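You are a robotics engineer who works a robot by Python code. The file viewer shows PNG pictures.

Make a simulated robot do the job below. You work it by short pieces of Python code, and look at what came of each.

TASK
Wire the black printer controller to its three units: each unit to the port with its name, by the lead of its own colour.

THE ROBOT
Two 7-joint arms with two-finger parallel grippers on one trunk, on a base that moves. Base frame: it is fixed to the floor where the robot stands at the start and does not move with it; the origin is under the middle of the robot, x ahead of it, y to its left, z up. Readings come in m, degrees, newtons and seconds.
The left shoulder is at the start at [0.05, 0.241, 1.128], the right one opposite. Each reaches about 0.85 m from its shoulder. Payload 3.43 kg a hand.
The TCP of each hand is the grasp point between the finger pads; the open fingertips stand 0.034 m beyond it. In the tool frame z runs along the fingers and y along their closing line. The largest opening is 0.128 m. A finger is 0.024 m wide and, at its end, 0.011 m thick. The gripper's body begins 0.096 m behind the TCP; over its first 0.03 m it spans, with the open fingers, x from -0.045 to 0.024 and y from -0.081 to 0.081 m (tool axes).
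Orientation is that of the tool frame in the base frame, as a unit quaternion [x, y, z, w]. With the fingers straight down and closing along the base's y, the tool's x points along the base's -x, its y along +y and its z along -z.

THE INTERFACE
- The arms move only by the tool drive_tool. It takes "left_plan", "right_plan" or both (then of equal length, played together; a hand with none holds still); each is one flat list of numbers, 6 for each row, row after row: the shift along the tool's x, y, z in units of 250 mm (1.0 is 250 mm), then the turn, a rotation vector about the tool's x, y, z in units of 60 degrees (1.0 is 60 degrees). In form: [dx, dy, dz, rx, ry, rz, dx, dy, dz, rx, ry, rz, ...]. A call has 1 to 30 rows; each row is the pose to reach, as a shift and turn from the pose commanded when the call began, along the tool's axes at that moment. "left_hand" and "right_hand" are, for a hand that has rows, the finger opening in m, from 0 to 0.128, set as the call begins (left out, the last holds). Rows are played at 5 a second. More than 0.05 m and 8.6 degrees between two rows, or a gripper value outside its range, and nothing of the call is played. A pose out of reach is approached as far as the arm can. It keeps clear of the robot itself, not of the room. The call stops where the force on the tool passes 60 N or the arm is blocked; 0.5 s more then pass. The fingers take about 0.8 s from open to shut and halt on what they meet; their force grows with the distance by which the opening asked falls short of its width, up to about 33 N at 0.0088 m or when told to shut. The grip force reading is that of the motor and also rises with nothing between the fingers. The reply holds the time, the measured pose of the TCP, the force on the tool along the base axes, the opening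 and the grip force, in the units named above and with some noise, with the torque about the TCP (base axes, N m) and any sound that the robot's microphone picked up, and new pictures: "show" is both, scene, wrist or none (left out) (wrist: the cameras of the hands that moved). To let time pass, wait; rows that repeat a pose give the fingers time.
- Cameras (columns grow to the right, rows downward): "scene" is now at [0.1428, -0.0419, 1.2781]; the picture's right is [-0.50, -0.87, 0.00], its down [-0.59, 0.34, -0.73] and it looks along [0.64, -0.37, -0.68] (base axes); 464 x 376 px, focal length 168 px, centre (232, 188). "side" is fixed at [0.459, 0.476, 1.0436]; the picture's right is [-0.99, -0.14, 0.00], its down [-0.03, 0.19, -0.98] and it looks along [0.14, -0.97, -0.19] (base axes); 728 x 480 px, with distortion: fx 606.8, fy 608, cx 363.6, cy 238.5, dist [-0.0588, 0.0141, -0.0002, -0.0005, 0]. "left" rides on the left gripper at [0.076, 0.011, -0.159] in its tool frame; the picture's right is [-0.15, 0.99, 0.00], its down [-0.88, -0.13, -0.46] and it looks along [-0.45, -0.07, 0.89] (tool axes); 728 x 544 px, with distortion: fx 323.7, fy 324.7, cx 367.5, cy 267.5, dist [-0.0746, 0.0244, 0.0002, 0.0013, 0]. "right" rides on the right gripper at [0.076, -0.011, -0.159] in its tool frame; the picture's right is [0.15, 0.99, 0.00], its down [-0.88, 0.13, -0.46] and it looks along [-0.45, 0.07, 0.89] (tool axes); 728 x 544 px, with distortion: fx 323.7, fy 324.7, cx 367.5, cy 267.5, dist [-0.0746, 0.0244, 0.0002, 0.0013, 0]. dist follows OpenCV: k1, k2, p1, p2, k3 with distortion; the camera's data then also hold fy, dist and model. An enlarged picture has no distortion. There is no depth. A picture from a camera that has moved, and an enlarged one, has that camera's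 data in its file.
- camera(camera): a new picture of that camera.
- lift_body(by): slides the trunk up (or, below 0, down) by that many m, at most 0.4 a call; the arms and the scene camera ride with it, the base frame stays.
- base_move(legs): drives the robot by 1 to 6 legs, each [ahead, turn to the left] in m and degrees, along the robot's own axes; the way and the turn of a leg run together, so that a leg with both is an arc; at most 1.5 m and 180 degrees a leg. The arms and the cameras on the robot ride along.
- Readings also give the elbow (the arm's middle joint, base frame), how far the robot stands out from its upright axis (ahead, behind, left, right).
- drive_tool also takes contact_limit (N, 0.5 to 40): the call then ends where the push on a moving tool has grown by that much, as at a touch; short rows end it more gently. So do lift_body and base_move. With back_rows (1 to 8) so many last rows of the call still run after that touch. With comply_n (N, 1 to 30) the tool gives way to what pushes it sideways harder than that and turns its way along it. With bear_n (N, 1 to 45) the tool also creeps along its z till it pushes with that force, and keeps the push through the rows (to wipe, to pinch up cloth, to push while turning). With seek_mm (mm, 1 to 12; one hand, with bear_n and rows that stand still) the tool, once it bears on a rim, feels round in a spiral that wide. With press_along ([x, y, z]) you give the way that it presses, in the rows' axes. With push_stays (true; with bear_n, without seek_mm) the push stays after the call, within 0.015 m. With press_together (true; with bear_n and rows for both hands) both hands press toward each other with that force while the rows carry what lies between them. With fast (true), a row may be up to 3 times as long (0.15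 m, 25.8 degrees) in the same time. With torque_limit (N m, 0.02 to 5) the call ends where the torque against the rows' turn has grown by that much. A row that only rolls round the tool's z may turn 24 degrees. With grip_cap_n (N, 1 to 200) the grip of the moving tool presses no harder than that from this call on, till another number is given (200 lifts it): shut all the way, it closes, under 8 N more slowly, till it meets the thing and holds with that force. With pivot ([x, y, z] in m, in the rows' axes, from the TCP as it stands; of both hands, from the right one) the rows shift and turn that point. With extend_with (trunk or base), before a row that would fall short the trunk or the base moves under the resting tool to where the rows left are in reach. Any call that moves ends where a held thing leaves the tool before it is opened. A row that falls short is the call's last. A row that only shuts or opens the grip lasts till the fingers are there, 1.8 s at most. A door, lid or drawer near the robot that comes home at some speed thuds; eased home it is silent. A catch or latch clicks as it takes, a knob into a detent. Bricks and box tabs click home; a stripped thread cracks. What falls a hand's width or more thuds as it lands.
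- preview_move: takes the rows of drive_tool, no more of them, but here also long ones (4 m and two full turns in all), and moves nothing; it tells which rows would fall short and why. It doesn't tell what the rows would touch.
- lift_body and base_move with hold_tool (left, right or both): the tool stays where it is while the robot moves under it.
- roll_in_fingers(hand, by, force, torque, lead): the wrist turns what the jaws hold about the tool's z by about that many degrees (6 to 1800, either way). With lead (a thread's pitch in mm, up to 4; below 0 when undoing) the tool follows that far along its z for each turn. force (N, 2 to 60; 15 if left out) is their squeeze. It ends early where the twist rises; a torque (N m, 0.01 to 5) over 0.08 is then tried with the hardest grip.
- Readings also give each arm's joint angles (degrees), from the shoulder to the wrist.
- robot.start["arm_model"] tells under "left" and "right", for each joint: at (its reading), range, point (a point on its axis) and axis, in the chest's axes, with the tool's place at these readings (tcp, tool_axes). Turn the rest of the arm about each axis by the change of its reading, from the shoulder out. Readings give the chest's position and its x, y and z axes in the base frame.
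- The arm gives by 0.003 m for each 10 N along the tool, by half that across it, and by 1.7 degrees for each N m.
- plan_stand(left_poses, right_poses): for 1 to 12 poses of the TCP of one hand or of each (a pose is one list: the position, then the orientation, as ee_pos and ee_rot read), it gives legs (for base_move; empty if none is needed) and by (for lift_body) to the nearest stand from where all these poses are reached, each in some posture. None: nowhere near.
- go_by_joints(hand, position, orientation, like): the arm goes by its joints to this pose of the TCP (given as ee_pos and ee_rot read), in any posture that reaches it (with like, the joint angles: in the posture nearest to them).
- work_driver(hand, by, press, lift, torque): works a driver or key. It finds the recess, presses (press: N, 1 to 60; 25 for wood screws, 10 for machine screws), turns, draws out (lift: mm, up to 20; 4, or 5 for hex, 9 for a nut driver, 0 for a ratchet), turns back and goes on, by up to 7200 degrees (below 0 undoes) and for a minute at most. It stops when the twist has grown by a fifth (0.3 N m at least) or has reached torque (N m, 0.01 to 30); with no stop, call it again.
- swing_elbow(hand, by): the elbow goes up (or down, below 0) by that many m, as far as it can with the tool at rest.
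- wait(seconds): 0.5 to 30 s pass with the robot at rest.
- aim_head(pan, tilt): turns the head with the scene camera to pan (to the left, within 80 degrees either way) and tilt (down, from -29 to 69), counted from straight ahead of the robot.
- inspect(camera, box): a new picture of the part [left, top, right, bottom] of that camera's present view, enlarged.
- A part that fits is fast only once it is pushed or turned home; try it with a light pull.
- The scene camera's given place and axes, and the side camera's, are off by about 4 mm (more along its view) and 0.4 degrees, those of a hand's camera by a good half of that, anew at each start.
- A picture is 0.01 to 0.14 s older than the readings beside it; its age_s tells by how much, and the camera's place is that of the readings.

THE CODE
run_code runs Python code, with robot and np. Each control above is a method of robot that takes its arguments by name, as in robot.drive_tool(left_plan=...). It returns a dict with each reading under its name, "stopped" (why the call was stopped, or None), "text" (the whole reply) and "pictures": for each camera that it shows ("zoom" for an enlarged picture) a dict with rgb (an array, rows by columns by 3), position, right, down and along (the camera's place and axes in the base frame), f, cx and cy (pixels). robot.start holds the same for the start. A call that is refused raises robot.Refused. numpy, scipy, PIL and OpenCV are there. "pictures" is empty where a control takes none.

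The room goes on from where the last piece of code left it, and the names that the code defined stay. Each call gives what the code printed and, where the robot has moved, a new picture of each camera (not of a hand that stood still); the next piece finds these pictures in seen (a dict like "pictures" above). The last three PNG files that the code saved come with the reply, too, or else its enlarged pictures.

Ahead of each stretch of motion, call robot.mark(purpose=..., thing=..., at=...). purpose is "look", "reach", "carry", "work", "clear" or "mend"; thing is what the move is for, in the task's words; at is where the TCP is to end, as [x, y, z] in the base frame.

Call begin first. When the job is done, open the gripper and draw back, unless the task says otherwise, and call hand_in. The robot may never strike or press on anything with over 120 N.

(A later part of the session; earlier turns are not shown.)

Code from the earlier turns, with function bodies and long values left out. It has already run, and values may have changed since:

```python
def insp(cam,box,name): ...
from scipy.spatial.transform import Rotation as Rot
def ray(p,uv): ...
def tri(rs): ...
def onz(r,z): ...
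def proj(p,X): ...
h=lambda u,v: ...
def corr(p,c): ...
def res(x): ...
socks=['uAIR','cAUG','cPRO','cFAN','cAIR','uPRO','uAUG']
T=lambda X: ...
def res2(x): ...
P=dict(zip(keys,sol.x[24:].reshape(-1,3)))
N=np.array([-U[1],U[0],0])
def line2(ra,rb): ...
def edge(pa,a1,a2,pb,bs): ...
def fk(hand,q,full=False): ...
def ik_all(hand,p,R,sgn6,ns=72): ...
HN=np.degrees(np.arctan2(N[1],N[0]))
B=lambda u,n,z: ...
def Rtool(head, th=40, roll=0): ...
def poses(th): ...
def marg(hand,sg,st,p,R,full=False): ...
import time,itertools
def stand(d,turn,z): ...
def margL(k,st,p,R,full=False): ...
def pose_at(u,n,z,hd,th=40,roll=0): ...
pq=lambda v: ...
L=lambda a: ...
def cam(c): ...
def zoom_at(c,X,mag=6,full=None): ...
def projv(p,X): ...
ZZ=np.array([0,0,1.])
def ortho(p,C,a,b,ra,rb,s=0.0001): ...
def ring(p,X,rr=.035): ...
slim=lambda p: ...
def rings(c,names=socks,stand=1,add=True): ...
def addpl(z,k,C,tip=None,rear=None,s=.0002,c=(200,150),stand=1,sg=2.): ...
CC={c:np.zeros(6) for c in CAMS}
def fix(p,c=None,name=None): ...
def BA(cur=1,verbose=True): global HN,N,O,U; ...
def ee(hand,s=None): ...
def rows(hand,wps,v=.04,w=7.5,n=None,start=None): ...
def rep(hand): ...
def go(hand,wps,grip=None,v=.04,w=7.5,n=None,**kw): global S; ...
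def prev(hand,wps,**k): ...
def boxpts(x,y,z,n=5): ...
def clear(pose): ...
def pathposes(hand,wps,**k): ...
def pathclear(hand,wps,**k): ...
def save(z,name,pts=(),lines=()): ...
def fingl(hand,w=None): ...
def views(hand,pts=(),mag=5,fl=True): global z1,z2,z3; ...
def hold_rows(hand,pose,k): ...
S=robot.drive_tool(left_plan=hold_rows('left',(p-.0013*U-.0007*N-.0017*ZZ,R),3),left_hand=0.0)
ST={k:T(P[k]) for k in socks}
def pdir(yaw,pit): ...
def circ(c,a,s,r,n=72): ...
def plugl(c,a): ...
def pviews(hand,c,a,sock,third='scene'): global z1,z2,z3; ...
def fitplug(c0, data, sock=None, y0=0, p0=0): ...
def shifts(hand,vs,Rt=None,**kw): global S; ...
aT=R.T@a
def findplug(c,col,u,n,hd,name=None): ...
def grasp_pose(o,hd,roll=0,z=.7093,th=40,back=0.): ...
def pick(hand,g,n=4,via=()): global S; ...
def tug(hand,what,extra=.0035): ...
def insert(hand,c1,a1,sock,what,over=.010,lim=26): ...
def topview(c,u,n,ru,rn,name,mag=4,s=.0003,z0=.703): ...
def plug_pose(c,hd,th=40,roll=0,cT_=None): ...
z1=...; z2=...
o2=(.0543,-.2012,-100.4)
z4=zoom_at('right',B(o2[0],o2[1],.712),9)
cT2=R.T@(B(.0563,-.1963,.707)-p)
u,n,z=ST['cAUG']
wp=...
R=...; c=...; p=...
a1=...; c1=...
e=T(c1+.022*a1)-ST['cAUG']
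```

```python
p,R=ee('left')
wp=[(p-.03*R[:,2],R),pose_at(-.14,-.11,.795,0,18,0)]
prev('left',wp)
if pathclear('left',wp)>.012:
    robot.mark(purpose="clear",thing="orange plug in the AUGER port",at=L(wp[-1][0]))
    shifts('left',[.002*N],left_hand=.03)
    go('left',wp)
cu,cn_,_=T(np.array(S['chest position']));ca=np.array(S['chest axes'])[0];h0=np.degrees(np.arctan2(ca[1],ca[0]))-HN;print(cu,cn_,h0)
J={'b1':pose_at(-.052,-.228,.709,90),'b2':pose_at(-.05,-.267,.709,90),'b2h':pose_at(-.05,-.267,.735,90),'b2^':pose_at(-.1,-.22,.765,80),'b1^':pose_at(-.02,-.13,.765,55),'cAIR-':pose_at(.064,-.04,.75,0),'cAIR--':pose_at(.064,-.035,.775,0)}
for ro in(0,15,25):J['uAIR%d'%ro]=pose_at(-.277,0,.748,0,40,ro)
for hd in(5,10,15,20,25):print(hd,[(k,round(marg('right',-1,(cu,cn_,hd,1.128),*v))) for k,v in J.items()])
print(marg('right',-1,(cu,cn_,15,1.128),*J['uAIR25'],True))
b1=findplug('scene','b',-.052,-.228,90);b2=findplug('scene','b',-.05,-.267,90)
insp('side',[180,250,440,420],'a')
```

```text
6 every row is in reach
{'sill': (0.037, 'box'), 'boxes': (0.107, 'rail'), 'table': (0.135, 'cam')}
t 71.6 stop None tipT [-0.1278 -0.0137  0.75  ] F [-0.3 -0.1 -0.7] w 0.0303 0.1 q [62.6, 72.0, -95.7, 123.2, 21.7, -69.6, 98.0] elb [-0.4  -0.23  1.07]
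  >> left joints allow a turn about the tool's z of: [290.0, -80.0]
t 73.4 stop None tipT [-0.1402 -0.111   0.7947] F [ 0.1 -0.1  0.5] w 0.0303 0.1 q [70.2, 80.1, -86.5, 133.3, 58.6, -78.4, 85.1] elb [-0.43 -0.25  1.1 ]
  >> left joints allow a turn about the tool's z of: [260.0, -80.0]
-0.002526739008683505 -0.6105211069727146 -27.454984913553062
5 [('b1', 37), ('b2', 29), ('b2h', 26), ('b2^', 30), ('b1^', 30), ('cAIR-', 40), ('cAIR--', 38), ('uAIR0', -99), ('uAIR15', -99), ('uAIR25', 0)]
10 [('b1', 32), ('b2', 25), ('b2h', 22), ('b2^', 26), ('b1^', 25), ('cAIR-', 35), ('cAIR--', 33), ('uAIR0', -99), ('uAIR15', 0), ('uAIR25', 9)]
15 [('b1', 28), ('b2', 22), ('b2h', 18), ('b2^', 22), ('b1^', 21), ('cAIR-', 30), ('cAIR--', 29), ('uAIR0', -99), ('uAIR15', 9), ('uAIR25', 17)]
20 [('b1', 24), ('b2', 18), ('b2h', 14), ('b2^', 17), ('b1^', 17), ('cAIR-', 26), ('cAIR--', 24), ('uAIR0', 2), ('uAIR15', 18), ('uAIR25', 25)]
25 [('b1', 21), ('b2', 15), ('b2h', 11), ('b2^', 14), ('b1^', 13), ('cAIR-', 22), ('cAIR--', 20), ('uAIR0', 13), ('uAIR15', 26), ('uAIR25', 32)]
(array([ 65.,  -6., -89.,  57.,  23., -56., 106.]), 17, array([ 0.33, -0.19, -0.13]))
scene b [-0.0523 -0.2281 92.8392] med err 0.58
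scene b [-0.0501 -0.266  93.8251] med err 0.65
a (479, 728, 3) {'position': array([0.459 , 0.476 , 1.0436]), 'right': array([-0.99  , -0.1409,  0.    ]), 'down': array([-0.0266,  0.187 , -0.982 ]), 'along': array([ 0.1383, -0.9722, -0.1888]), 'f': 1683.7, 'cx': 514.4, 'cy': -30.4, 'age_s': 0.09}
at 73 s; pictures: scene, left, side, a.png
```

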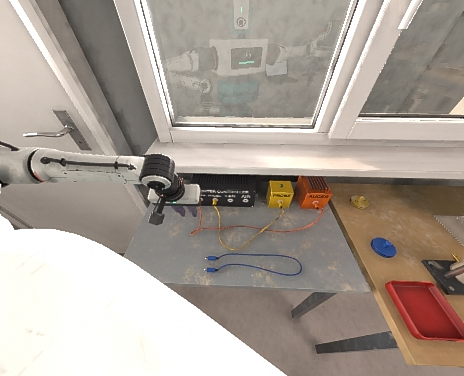

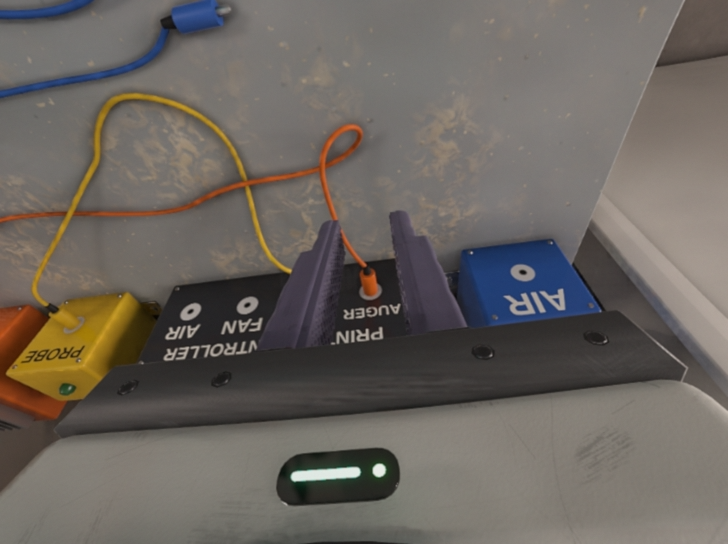

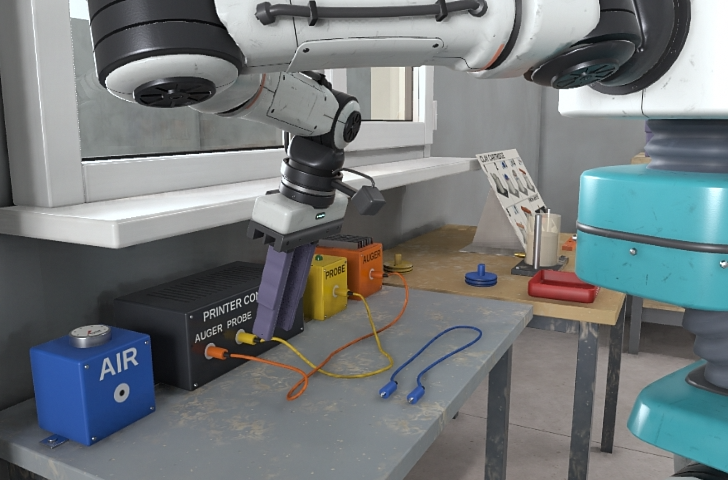

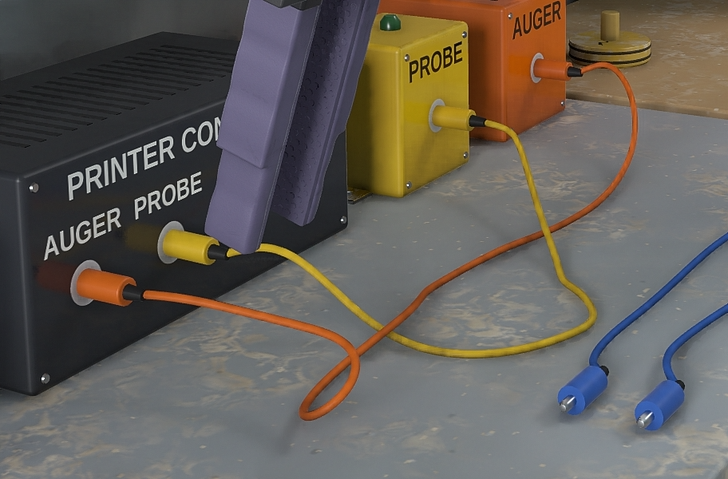

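```python
q0=np.array(S['right_joint angles']);Cp=np.array(S['chest position'])
RbA=Rot.from_euler('z',HN+h0,degrees=True).as_matrix();RbB=Rot.from_euler('z',HN+h0+45,degrees=True).as_matrix()
best=[]
for tgt in itertools.product([0,.06,.12],[-.22,-.18],[.84,.9],[60,75,90],[30,40]):
    p,R=pose_at(*tgt);r=ik_all('right',RbB.T@(p-Cp),RbB.T@R,-1,36)
    for q,m,E in zip(*r):
        if m<12 or q[2]>0 or q[0]<30:continue
        X=np.array([fk('right',q0+(q-q0)*t)[0] for t in np.linspace(0,1,11)]);d=X[-1]-X[0];d/=np.linalg.norm(d)
        best.append((np.linalg.norm(np.cross(X-X[0],d),axis=1).max(),tgt,q))
best.sort(key=lambda b:b[0])
for b in best[:8]:print(round(b[0],3),b[1],b[2].round())
sel=[b for b in best if b[1]==(0,-.22,.84,90,40)];
for b in sel[:4]:print(round(b[0],3),b[1],b[2].round())
for b in(best[0],sel[0]):
  for t in np.linspace(0,1,9):
    p,R,pts,_=fk('right',q0+(b[2]-q0)*t,True)
    print('A tip',T(Cp+RbA@(p+.034*R[:,2])).round(2),'B tip',T(Cp+RbB@(p+.034*R[:,2])).round(2),'wrist',T(Cp+RbB@pts[5]).round(2),'elb',T(Cp+RbB@pts[3]).round(2))
```

```text
0.282 (0, -0.22, 0.84, 90, 40) [ 103.   70. -123.  132.   91.  -33.  -18.]
0.283 (0, -0.22, 0.84, 90, 40) [ 75.  73. -92. 132.  88. -42. -18.]
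0.284 (0.12, -0.18, 0.84, 75, 40) [ 54.  96. -74. 131. 101. -36. -33.]
0.29 (0, -0.22, 0.84, 90, 40) [ 47.  71. -61. 132.  84. -51. -19.]
0.292 (0, -0.18, 0.84, 90, 40) [ 79.  70. -94. 124.  95. -43. -27.]
0.292 (0, -0.18, 0.84, 90, 40) [ 102.   68. -121.  124.  102.  -34.  -29.]
0.293 (0, -0.18, 0.9, 90, 40) [ 116.   68. -125.  126.  110.  -39.  -28.]
0.293 (0.12, -0.22, 0.84, 90, 40) [ 53.  96. -73. 130. 113. -43. -55.]
0.282 (0, -0.22, 0.84, 90, 40) [ 103.   70. -123.  132.   91.  -33.  -18.]
0.283 (0, -0.22, 0.84, 90, 40) [ 75.  73. -92. 132.  88. -42. -18.]
0.29 (0, -0.22, 0.84, 90, 40) [ 47.  71. -61. 132.  84. -51. -19.]
A tip [ 0.53 -0.53  0.99] B tip [ 0.32 -0.18  0.99] wrist [ 0.32 -0.18  1.26] elb [ 0.5  -0.38  1.14]
A tip [ 0.4  -0.46  0.99] B tip [ 0.18 -0.22  0.99] wrist [ 0.29 -0.17  1.22] elb [ 0.5  -0.37  1.13]
A tip [ 0.3  -0.42  1.04] B tip [ 0.07 -0.26  1.04] wrist [ 0.27 -0.16  1.19] elb [ 0.49 -0.36  1.12]
A tip [ 0.24 -0.37  1.12] B tip [ 0.   -0.27  1.12] wrist [ 0.25 -0.17  1.17] elb [ 0.49 -0.34  1.12]
A tip [ 0.25 -0.31  1.17] B tip [-0.04 -0.22  1.17] wrist [ 0.22 -0.17  1.14] elb [ 0.48 -0.33  1.12]
A tip [ 0.28 -0.25  1.16] B tip [-0.06 -0.16  1.16] wrist [ 0.21 -0.18  1.11] elb [ 0.47 -0.32  1.12]
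A tip [ 0.3  -0.21  1.07] B tip [-0.07 -0.11  1.07] wrist [ 0.19 -0.19  1.09] elb [ 0.46 -0.31  1.13]
A tip [ 0.3  -0.24  0.95] B tip [-0.05 -0.13  0.95] wrist [ 0.18 -0.2   1.07] elb [ 0.46 -0.3   1.13]
A tip [ 0.28 -0.34  0.84] B tip [-0.   -0.22  0.84] wrist [ 0.17 -0.22  1.05] elb [ 0.45 -0.29  1.14]
A tip [ 0.53 -0.53  0.99] B tip [ 0.32 -0.18  0.99] wrist [ 0.32 -0.18  1.26] elb [ 0.5  -0.38  1.14]
A tip [ 0.4  -0.46  0.99] B tip [ 0.18 -0.22  0.99] wrist [ 0.29 -0.17  1.22] elb [ 0.5  -0.37  1.13]
A tip [ 0.3  -0.42  1.04] B tip [ 0.07 -0.26  1.04] wrist [ 0.27 -0.16  1.19] elb [ 0.49 -0.36  1.12]
A tip [ 0.24 -0.37  1.12] B tip [ 0.   -0.27  1.12] wrist [ 0.25 -0.17  1.17] elb [ 0.49 -0.34  1.12]
A tip [ 0.25 -0.31  1.17] B tip [-0.04 -0.22  1.17] wrist [ 0.22 -0.17  1.14] elb [ 0.48 -0.33  1.12]
A tip [ 0.28 -0.25  1.16] B tip [-0.06 -0.16  1.16] wrist [ 0.21 -0.18  1.11] elb [ 0.47 -0.32  1.12]
A tip [ 0.3  -0.21  1.07] B tip [-0.07 -0.11  1.07] wrist [ 0.19 -0.19  1.09] elb [ 0.46 -0.31  1.13]
A tip [ 0.3  -0.24  0.95] B tip [-0.05 -0.13  0.95] wrist [ 0.18 -0.2   1.07] elb [ 0.46 -0.3   1.13]
A tip [ 0.28 -0.34  0.84] B tip [-0.   -0.22  0.84] wrist [ 0.17 -0.22  1.05] elb [ 0.45 -0.29  1.14]
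at 73 s; pictures: none, as the robot has not moved
```

```python
best=[]
for tgt in itertools.product([-.05,0,.05],[-.26,-.22,-.18],[.86,.9,.94,.98],[80,90,100],[50,60,70]):
    p,R=pose_at(*tgt);r=ik_all('right',RbB.T@(p-Cp),RbB.T@R,-1,36)
    for q,m,E in zip(*r):
        if m<12 or q[2]>0 or q[0]<30 or q[5]>-14:continue
        X=np.array([fk('right',q0+(q-q0)*t)[0] for t in np.linspace(0,1,9)]);d=X[-1]-X[0];d/=np.linalg.norm(d)
        best.append((np.linalg.norm(np.cross(X-X[0],d),axis=1).max(),tgt,q))
best.sort(key=lambda b:b[0])
for b in best[:8]:print(round(b[0],3),b[1],b[2].round())
for th in(50,60):
    for b in [b for b in best if b[1][4]==th][:3]:print(round(b[0],3),b[1],b[2].round())
```

```text
0.23 (-0.05, -0.18, 0.86, 80, 60) [ 64.  72. -90. 128.  78. -16. -12.]
0.231 (-0.05, -0.18, 0.9, 80, 60) [ 73.  74. -92. 132.  83. -19. -10.]
0.238 (-0.05, -0.18, 0.86, 80, 60) [ 37.  70. -61. 128.  79. -25. -17.]
0.238 (-0.05, -0.18, 0.9, 80, 60) [ 43.  72. -59. 132.  82. -29. -13.]
0.241 (-0.05, -0.18, 0.86, 80, 50) [  95.   66. -116.  130.   71.  -22.    7.]
0.246 (-0.05, -0.18, 0.9, 80, 50) [ 104.   67. -118.  132.   81.  -25.    4.]
0.247 (-0.05, -0.18, 0.86, 80, 50) [ 72.  68. -91. 130.  73. -31.   1.]
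0.251 (-0.05, -0.18, 0.9, 80, 50) [ 81.  69. -92. 132.  80. -34.   1.]
0.241 (-0.05, -0.18, 0.86, 80, 50) [  95.   66. -116.  130.   71.  -22.    7.]
0.246 (-0.05, -0.18, 0.9, 80, 50) [ 104.   67. -118.  132.   81.  -25.    4.]
0.247 (-0.05, -0.18, 0.86, 80, 50) [ 72.  68. -91. 130.  73. -31.   1.]
0.23 (-0.05, -0.18, 0.86, 80, 60) [ 64.  72. -90. 128.  78. -16. -12.]
0.231 (-0.05, -0.18, 0.9, 80, 60) [ 73.  74. -92. 132.  83. -19. -10.]
0.238 (-0.05, -0.18, 0.86, 80, 60) [ 37.  70. -61. 128.  79. -25. -17.]
at 73 s; pictures: none, as the robot has not moved
```

```python
qT=np.array([75,73,-92,132,88,-42,-18.])
def jgo(q):
    global S
    p,R=fk('right',q)
    S=robot.go_by_joints(hand='right',position=L(Cp+RbA@p),orientation=L(Rot.from_matrix(RbA@R).as_quat()),like=L(q));rep('right')
robot.mark(purpose="reach",thing="first plug of the blue lead",at=L(grasp_pose((-.052,-.228,90),90)[0]))
try: jgo(qT)
except robot.Refused as e: print('refused',e)
```

```text
t 77.9 stop None tipT [ 0.2731 -0.3353  0.8417] F [ 0.7 -0.4  1.2] w 0.1282 0.1 q [72.1, 72.9, -88.6, 132.0, 87.5, -43.1, -17.7] elb [ 0.54 -0.72  1.09]
at 78 s; pictures: scene, right, side
```

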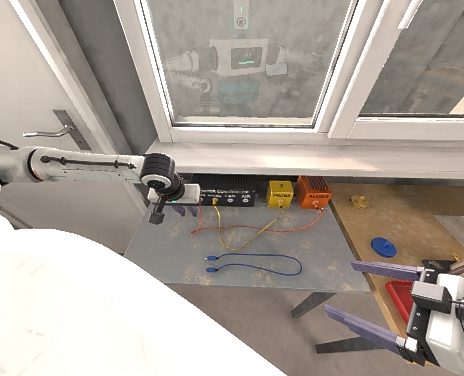

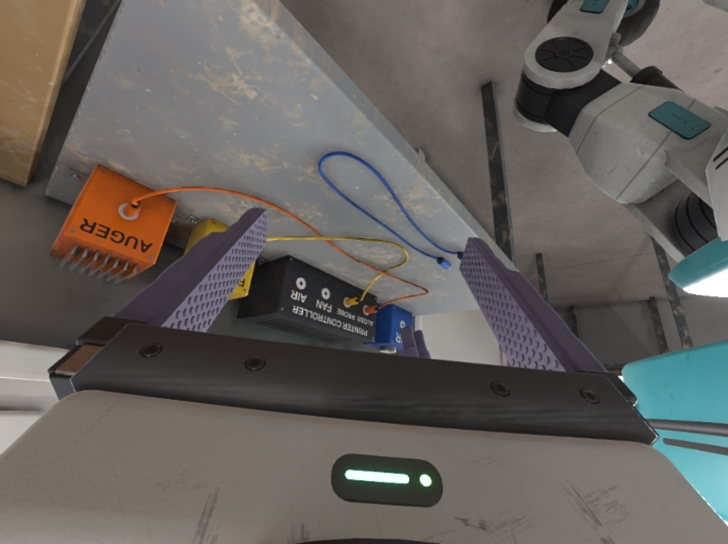

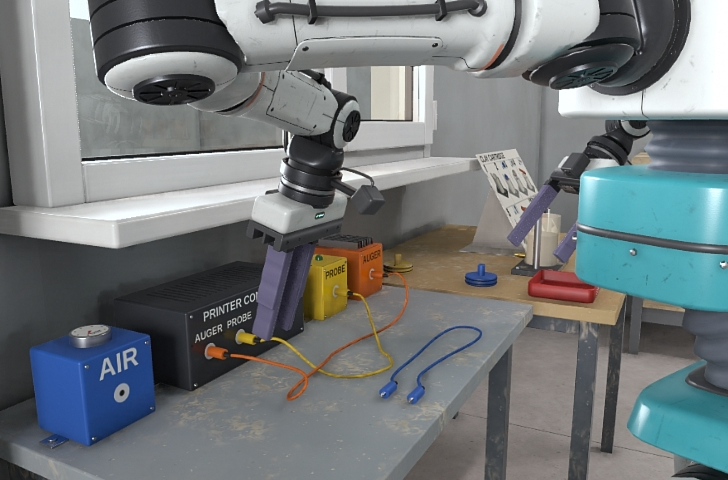

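```python
rings('right',['cAIR','cFAN','uAIR'])
S=robot.base_move(legs=[[0,45.5]]);rep('right');x,y,hd=S['robot x, y, heading'];print(T(np.array([x,y,0])),hd-HN)
S=robot.aim_head(pan=-10,tilt=46)
rings('right',['cAIR','cFAN','uAIR'],stand=2);rings('scene',['cAIR','cFAN','uAIR'],stand=2)
BA(cur=2,verbose=False);ST={k:T(P[k]) for k in socks};print(ST,CC)
topview('scene',-.03,-.23,.12,.08,'a',5)
z1=zoom_at('right',B(-.05,-.245,.707),6);save(z1,'b',[],plugl(B(-.0525,-.228,.707),pdir(90,0))+plugl(B(-.0505,-.2662,.707),pdir(90,0)))
```

```text
right cAIR [-1.66  0.    0.21] 11.0 0.4
right cFAN [-1.41  0.    0.01] 11.05 0.7
right uAIR none
t 80.4 stop None tipT [-0.0064 -0.2229  0.841 ] F [-0.2 -0.2 -0.1] w 0.1282 0.1 q [72.0, 73.0, -88.6, 132.1, 87.4, -43.1, -17.7] elb [ 0.45 -0.3   1.09]
[-0.0022 -0.6086  0.    ] 18.107631121290865
right cFAN [-1.08 -0.    4.22] 10.96 0.7
right uAIR none
scene cAIR none
scene cFAN [-2.55 -0.    9.4 ] 10.95 1.4
scene uAIR [-0.37 -0.    7.89] 11.0 1.2
{'uAIR': array([-0.2775,  0.0023,  0.7452]), 'cAUG': array([-0.1287,  0.0025,  0.7452]), 'cPRO': array([-0.0648,  0.0026,  0.7452]), 'cFAN': array([-0.001 ,  0.0027,  0.7452]), 'cAIR': array([0.063 , 0.0028, 0.7452]), 'uPRO': array([0.2068, 0.0031, 0.7452]), 'uAUG': array([0.3508, 0.0029, 0.7452])} {'scene': array([ 0.0012,  0.0015,  0.0003, -0.0055,  0.0002,  0.0038]), 'side': array([-0.0009,  0.0008, -0.0002,  0.0046, -0.0045,  0.0058]), 'left': array([ 0.0007,  0.0019,  0.0035, -0.0008, -0.0021, -0.0037]), 'right': array([ 0.0015, -0.003 , -0.0017, -0.0044, -0.0016,  0.0005])}
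at 82 s; pictures: scene, right, left, side, a.png, b.png
```

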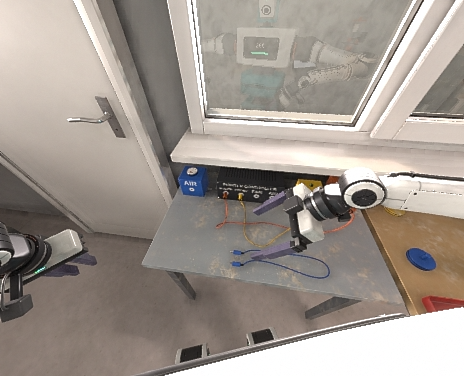

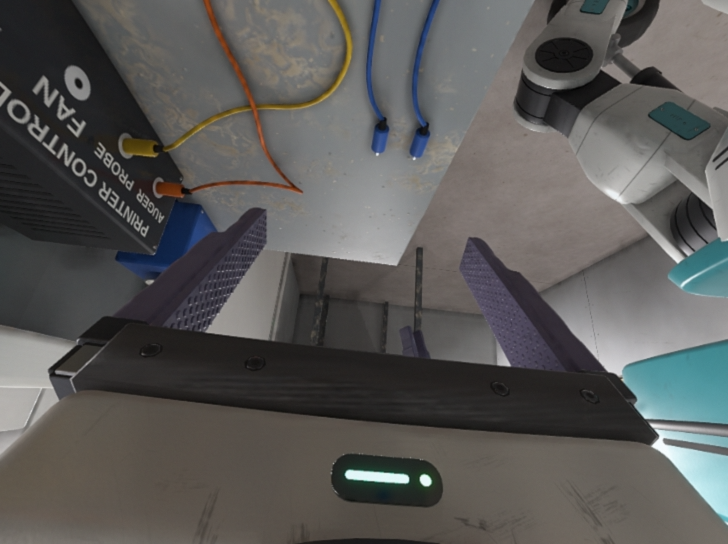

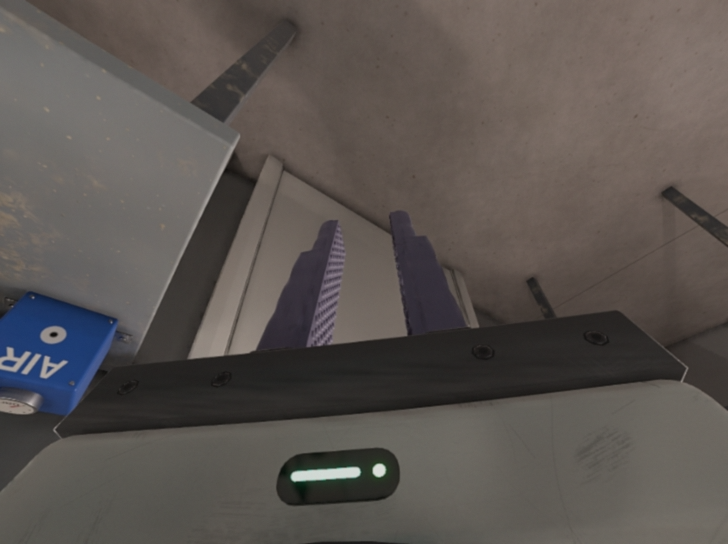

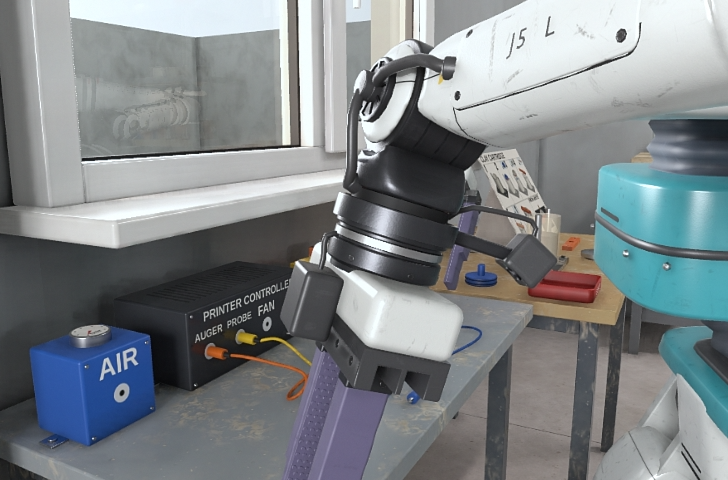

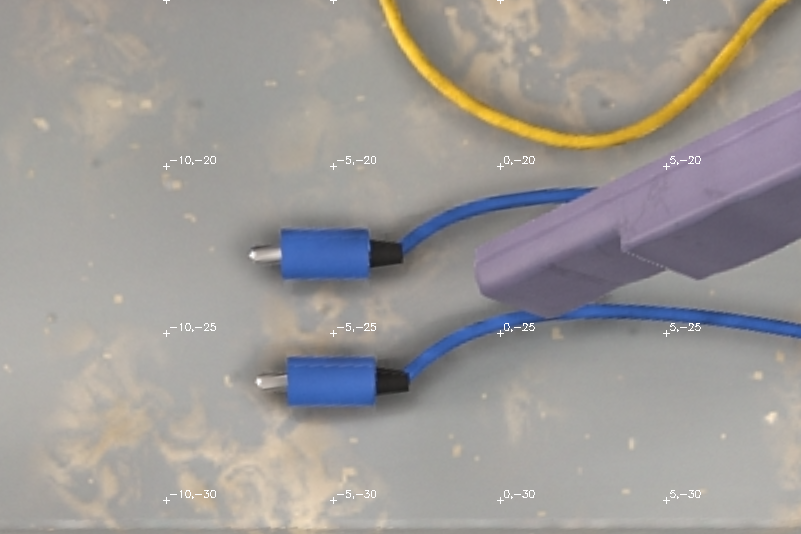

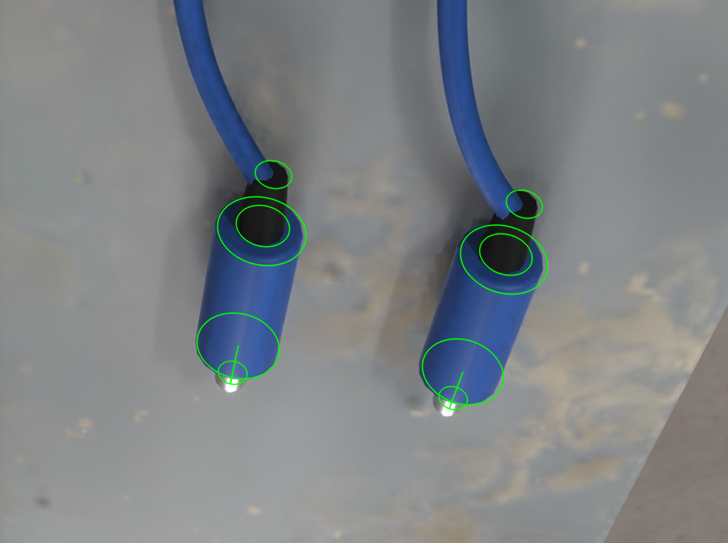

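```python
b1=(-.0525,-.2279,90);b2=(-.0505,-.266,90)
wp=[grasp_pose(b1,90,0,z=.728,back=.002)]
pL,RL=ee('left');wl=[(pL+.2*ZZ+.03*pdir(45,0),Rtool(45,5,0))]
rl=rows('left',wl,n=8);rr=rows('right',wp,n=8)
t=robot.preview_move(left_plan=rl,right_plan=rr)['text'];print(t,len(rl),len(rr))
if t.startswith('every row'):
    robot.mark(purpose="reach",thing="first plug of the blue lead",at=L(grasp_pose(b1,90)[0]))
    S=robot.drive_tool(left_plan=rl,right_plan=rr,left_hand=.128,right_hand=.027);rep('right');rep('left')
    z1=zoom_at('right',B(b1[0],b1[1],.712),4);save(z1,'a',[],plugl(B(b1[0],b1[1],.707),pdir(90,0))+fingl('right'))
    z2=zoom_at('side',B(b1[0],b1[1],.712),8);save(z2,'b',[],plugl(B(b1[0],b1[1],.707),pdir(90,0))+fingl('right'))
```

```text
every row is in reach 48 48
t 83.9 stop None tipT [-0.0491 -0.2267  0.7281] F [0.6 0.6 0.7] w 0.0266 0.0 q [58.3, 59.0, -94.0, 120.6, 65.0, -32.5, -8.7] elb [ 0.41 -0.27  1.03]
  >> left joints allow a turn about the tool's z of: [240.0, -100.0]
  >> right joints allow a turn about the tool's z of: [190.0, -240.0]
t 83.9 stop None tipT [-0.4717 -0.3424  0.9949] F [0.7 0.4 0.2] w 0.1282 0.1 q [96.1, 70.9, -70.9, 112.2, 97.0, -110.4, 68.5] elb [-0.56 -0.62  1.15]
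  >> left joints allow a turn about the tool's z of: [240.0, -100.0]
  >> right joints allow a turn about the tool's z of: [190.0, -240.0]
at 84 s; pictures: scene, right, left, side, a.png, b.png
```

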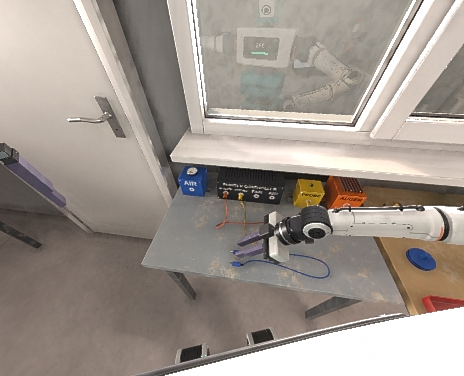

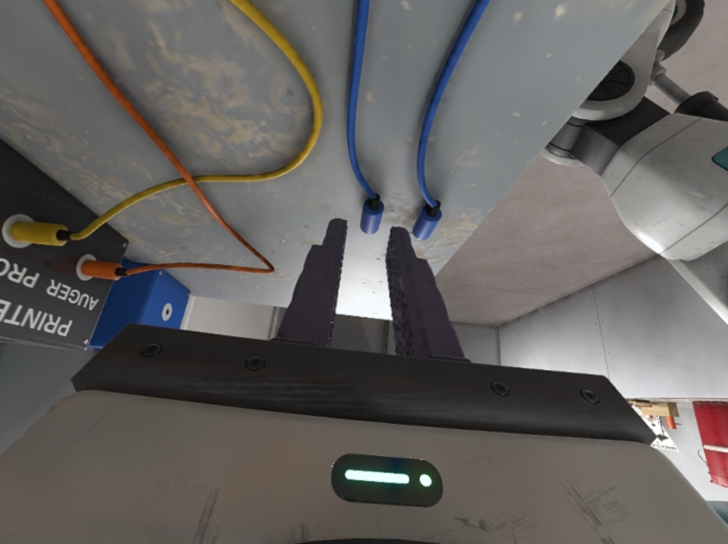

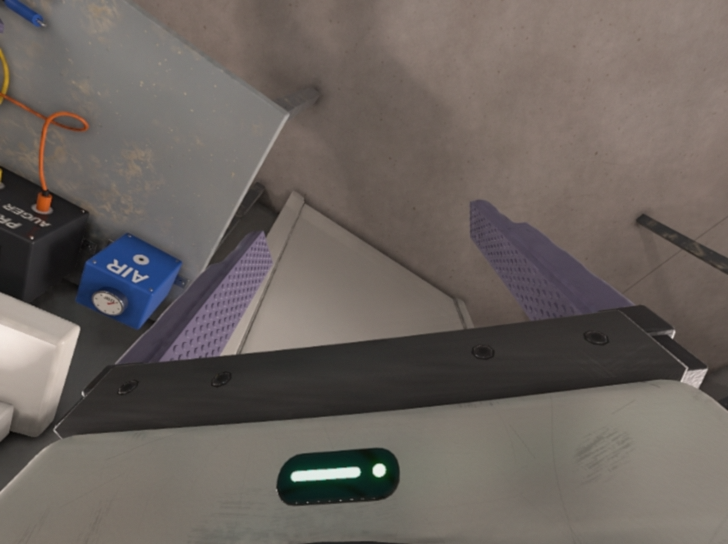

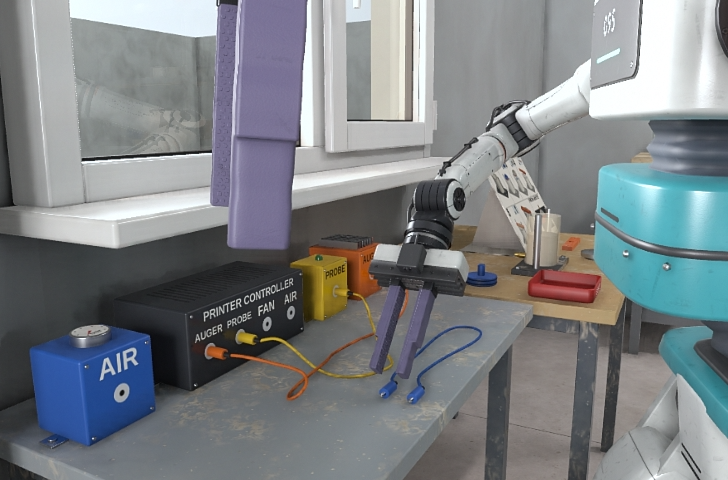

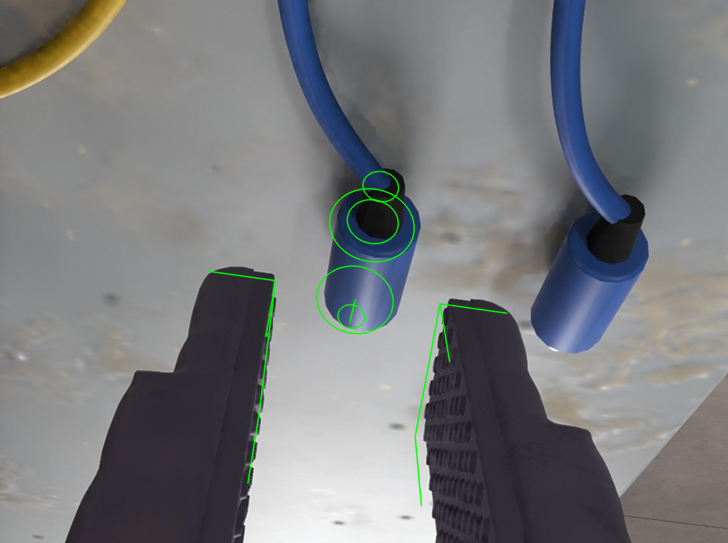

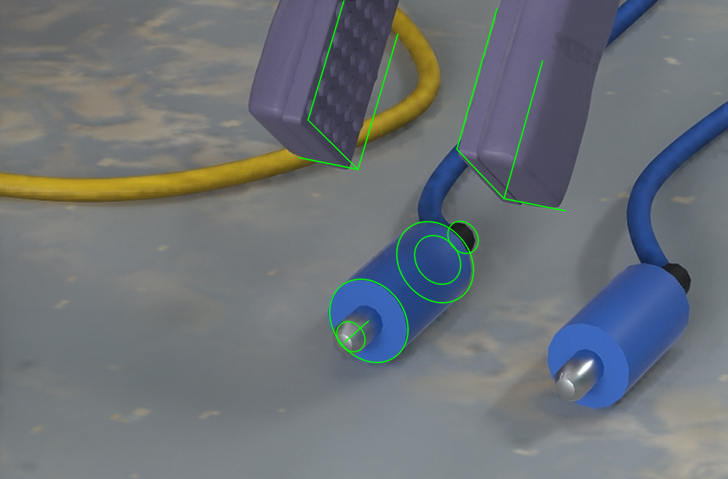

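```python
b1=(-.0523,-.2283,90)
if pick('right',grasp_pose(b1,90,0,z=.7093,back=.0003)) and .011<S['right_width']<.0135:
    p,R=ee('right');cR=R.T@(B(b1[0],b1[1],.707)-p);cR[1]=0;aR=R.T@pdir(90,0);print(cR,aR)
    z3=zoom_at('right',p+R@cR,5);save(z3,'c')
    u,n,z=ST['cAIR']
    wp=[pose_at(-.047,-.222,.74,87,40,0),pose_at(.015,-.125,.775,46,40,0),plug_pose(B(u,n-.033,z),0,40,0,cR)]
    prev('right',wp)
    if pathclear('right',wp)>.012:
        robot.mark(purpose="carry",thing="blue plug to the controller's AIR port",at=L(plug_pose(B(u,n-.013,z),0,40,0,cR)[0]))
        go('right',wp,v=.03)
        p,R=ee('right');c=p+R@cR;a=R@aR
        pviews('right',c,a,'cAIR')
```

```text
t 85.2 stop None tipT [-0.0501 -0.2267  0.7089] F [-0.2 -0.8 -0.5] w 0.0266 0.0 q [56.3, 57.1, -94.4, 118.3, 62.3, -31.7, -7.8] elb [ 0.4  -0.27  1.02]
  >> right joints allow a turn about the tool's z of: [230.0, -250.0]
left over mm [-1.4 -1.6  0.4]
t 86.0 stop None tipT [-0.0528 -0.2291  0.7097] F [ 0.  -0.1  1. ] w 0.0126 33.3 q [55.8, 57.0, -94.1, 118.8, 60.4, -31.8, -6.5] elb [ 0.4  -0.27  1.02]
  >> right joints allow a turn about the tool's z of: [230.0, -250.0]
[0.0021 0.     0.0358] [-0.768  -0.0027  0.6405]
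16 every row is in reach
{'sill': (0.053, 'box'), 'boxes': (0.106, 'box'), 'table': (0.098, 'cam')}
t 89.7 stop None tipT [ 0.0632 -0.031   0.7477] F [-0.4 -0.1 -0.5] w 0.0126 32.8 q [47.1, 46.2, -73.0, 114.3, 17.9, -83.8, 85.5] elb [ 0.36 -0.26  0.98]
  >> right joints allow a turn about the tool's z of: [150.0, -300.0]
at 90 s; pictures: scene, right, side, c.png, a.png, b.png
```

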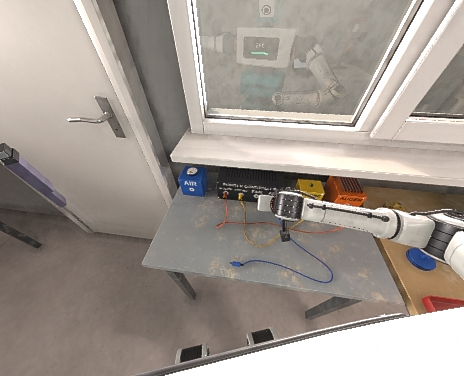

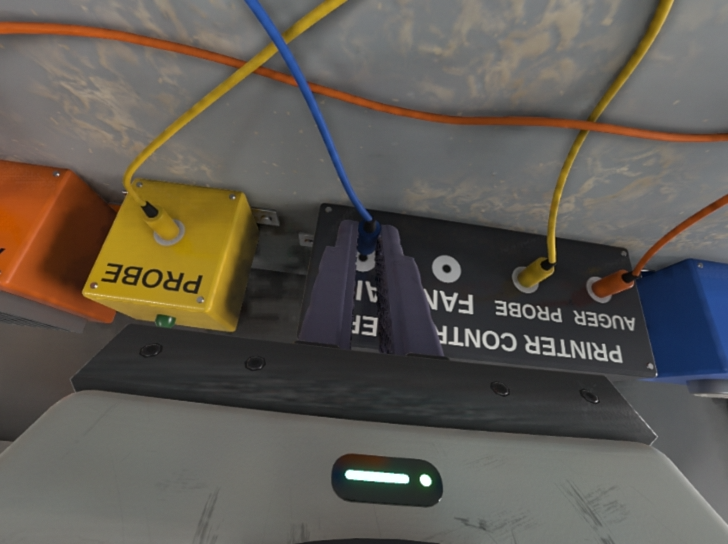

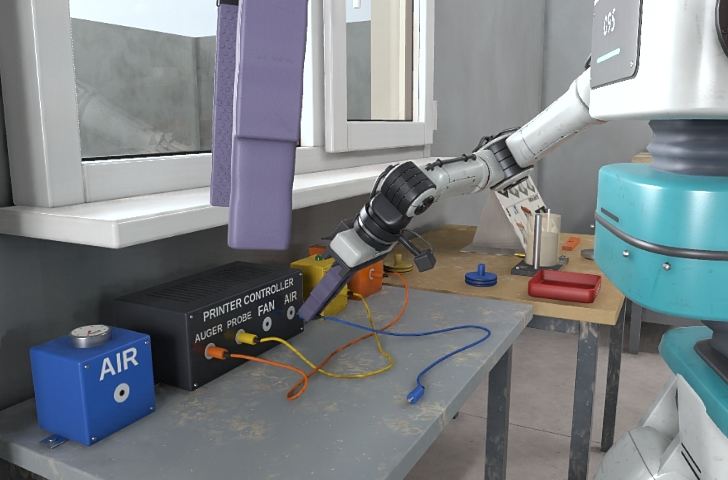

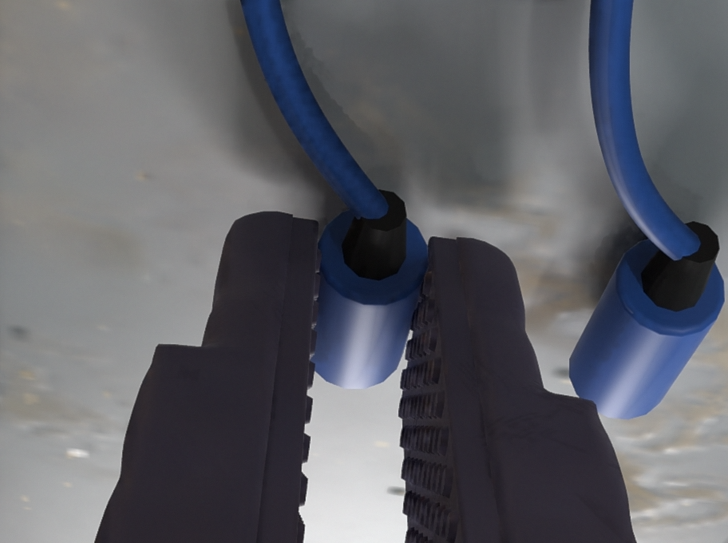

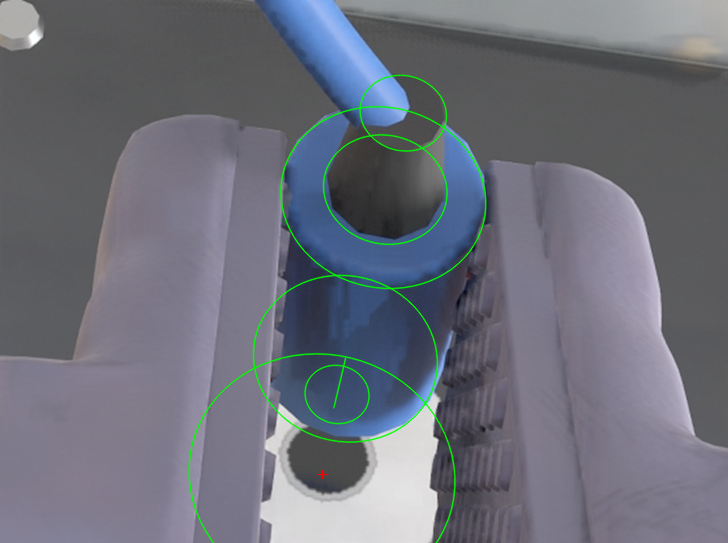

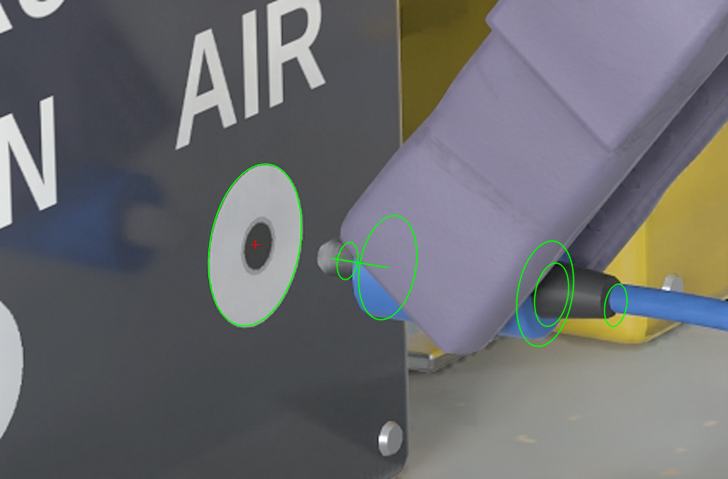

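```python
c1,a1=fitplug(c,[(z1,(328,458),{'front':[(276,403),(300,424),(332,433),(365,436),(398,425),(424,403)],'back':[(295,145),(328,114),(448,127),(474,160),(486,195)],'base':[(327,180),(335,212),(358,232),(392,239),(424,228),(442,203)]},{-.023:(407,108)}),
 (z2,(258,245),{'front':[(354,285),(362,308)],'back':[(540,339)]},{.0195:(336,257),-.023:(610,297)})],'cAIR')
print(R.T@(c1-p),R.T@a1)
e=T(c1+.022*a1)-ST['cAIR']
if np.hypot(e[0],e[2])<.004:
    if insert('right',c1,a1,'cAIR',"blue plug into the controller's AIR port",over=.011):tug('right','blue plug in the AIR port',.004)
    views('right',[P['cAIR']],mag=9,fl=False)
    topview('scene',-.03,-.23,.12,.08,'c',5,z0=.707)
```

```text
centre [ 0.0634 -0.0301  0.7452] yaw,pitch [0.  0.3] rms 0.75 sd [0.17 0.09 0.1  0.28 0.24]
pin tip - socket (mm) [  0.39 -10.85   0.1 ]
[ 0.0009 -0.0001  0.0365] [-0.7719 -0.0007  0.6357]
t 92.5 stop None tipT [ 0.0632 -0.01    0.7469] F [  2.7 -18.7   3.7] w 0.0126 33.2 q [49.8, 45.2, -72.7, 109.2, 22.2, -81.3, 82.6] elb [ 0.35 -0.25  0.98]
  >> right joints allow a turn about the tool's z of: [150.0, -300.0]
  >> heard: snap
pin tip - socket [ 0.5 10.1 -1.4]
t 93.4 stop None tipT [ 0.0639 -0.0105  0.7465] F [-0.6  6.2 -4. ] w 0.0126 33.6 q [48.9, 45.5, -72.8, 110.3, 20.0, -81.4, 83.8] elb [ 0.35 -0.26  0.98]
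  >> right joints allow a turn about the tool's z of: [150.0, -300.0]
at 93 s; pictures: scene, right, side, a.png, b.png, c.png
```

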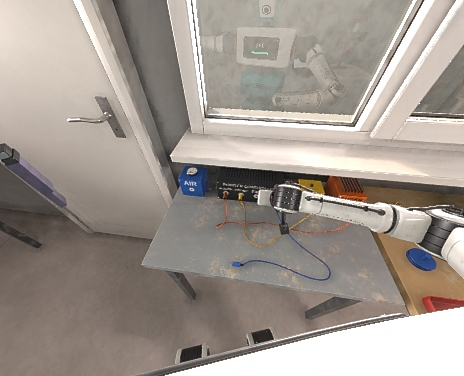

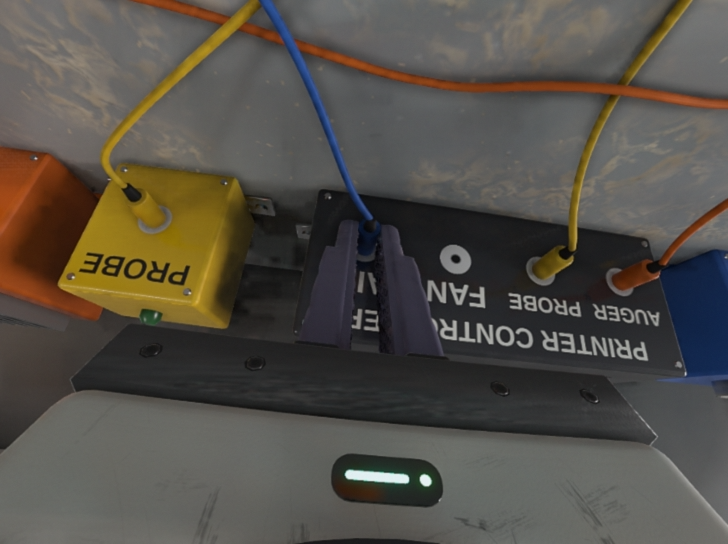

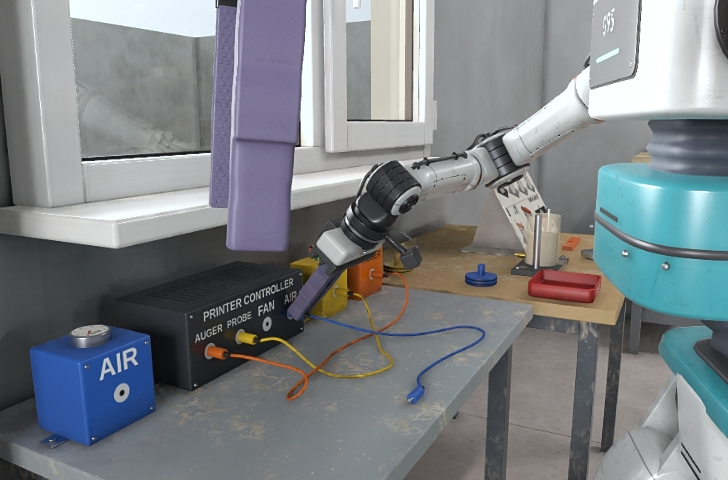

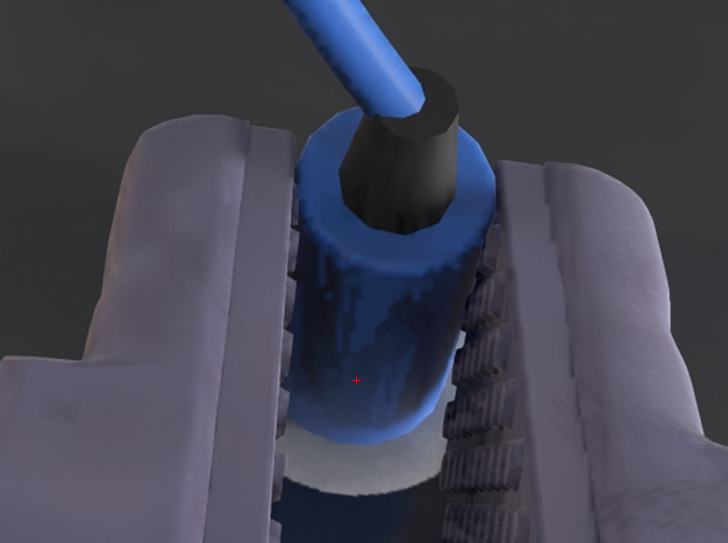

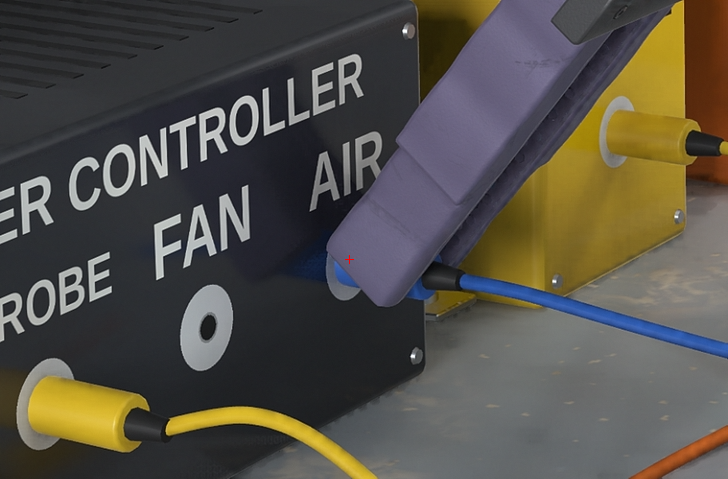

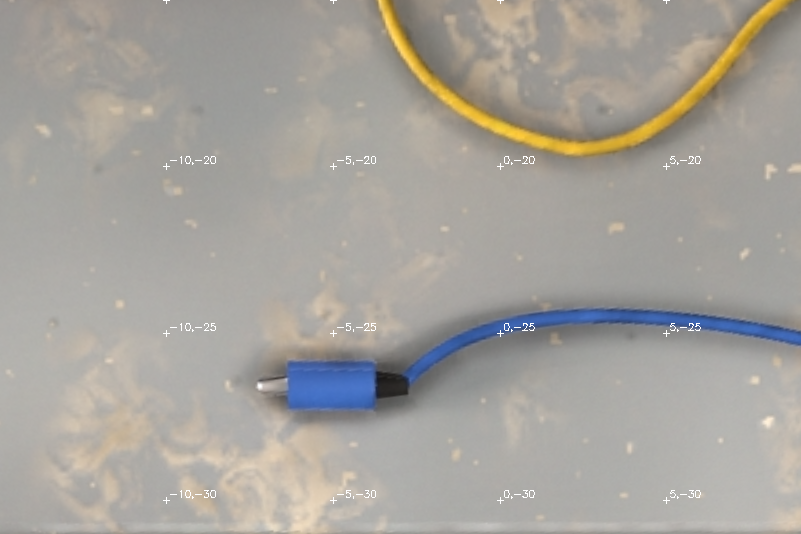

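```python
b2=(-.0503,-.2662,90)
p,R=ee('right')
wp=[(p-.03*R[:,2],R),pose_at(.005,-.13,.775,50,40,0),pose_at(-.046,-.255,.745,87,40,0),grasp_pose(b2,90,0,z=.725,back=.001)]
prev('right',wp+[grasp_pose(b2,90)])
if pathclear('right',wp)>.012:
    robot.mark(purpose="clear",thing="blue plug in the AIR port",at=L(wp[0][0]))
    shifts('right',[.0025*N],right_hand=.03)
    robot.mark(purpose="reach",thing="second plug of the blue lead",at=L(grasp_pose(b2,90)[0]))
    go('right',wp)
    if not S['stopped']:pick('right',grasp_pose(b2,90,0,z=.7091,back=.0005))
    views('right')
```

```text
18 every row is in reach
{'sill': (0.038, 'box'), 'boxes': (0.104, 'rail'), 'table': (0.097, 'cam')}
t 94.3 stop None tipT [ 0.0639 -0.0112  0.748 ] F [-0.2 -0.7  0.2] w 0.0296 0.2 q [48.9, 45.5, -72.7, 110.4, 20.0, -81.5, 83.7] elb [ 0.35 -0.26  0.98]
  >> right joints allow a turn about the tool's z of: [150.0, -300.0]
t 98.3 stop None tipT [-0.0503 -0.2683  0.7233] F [-0.6  0.3 -0.1] w 0.0296 0.1 q [53.5, 59.4, -93.9, 126.7, 51.5, -33.9, 2.0] elb [ 0.41 -0.27  1.02]
  >> right joints allow a turn about the tool's z of: [230.0, -240.0]
t 99.4 stop None tipT [-0.0493 -0.265   0.7088] F [-0.1  0.1  0.3] w 0.0296 0.0 q [52.0, 58.7, -94.2, 124.5, 50.2, -32.4, 1.9] elb [ 0.41 -0.28  1.02]
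  >> right joints allow a turn about the tool's z of: [230.0, -250.0]
left over mm [-0.  -1.2  0.3]
t 100.2 stop None tipT [-0.0498 -0.2658  0.7087] F [0.8 1.1 0. ] w 0.0126 33.0 q [51.9, 58.5, -94.0, 124.8, 49.8, -33.2, 2.4] elb [ 0.41 -0.27  1.02]
  >> right joints allow a turn about the tool's z of: [230.0, -250.0]
at 100 s; pictures: scene, right, side, a.png, b.png, c.png
```

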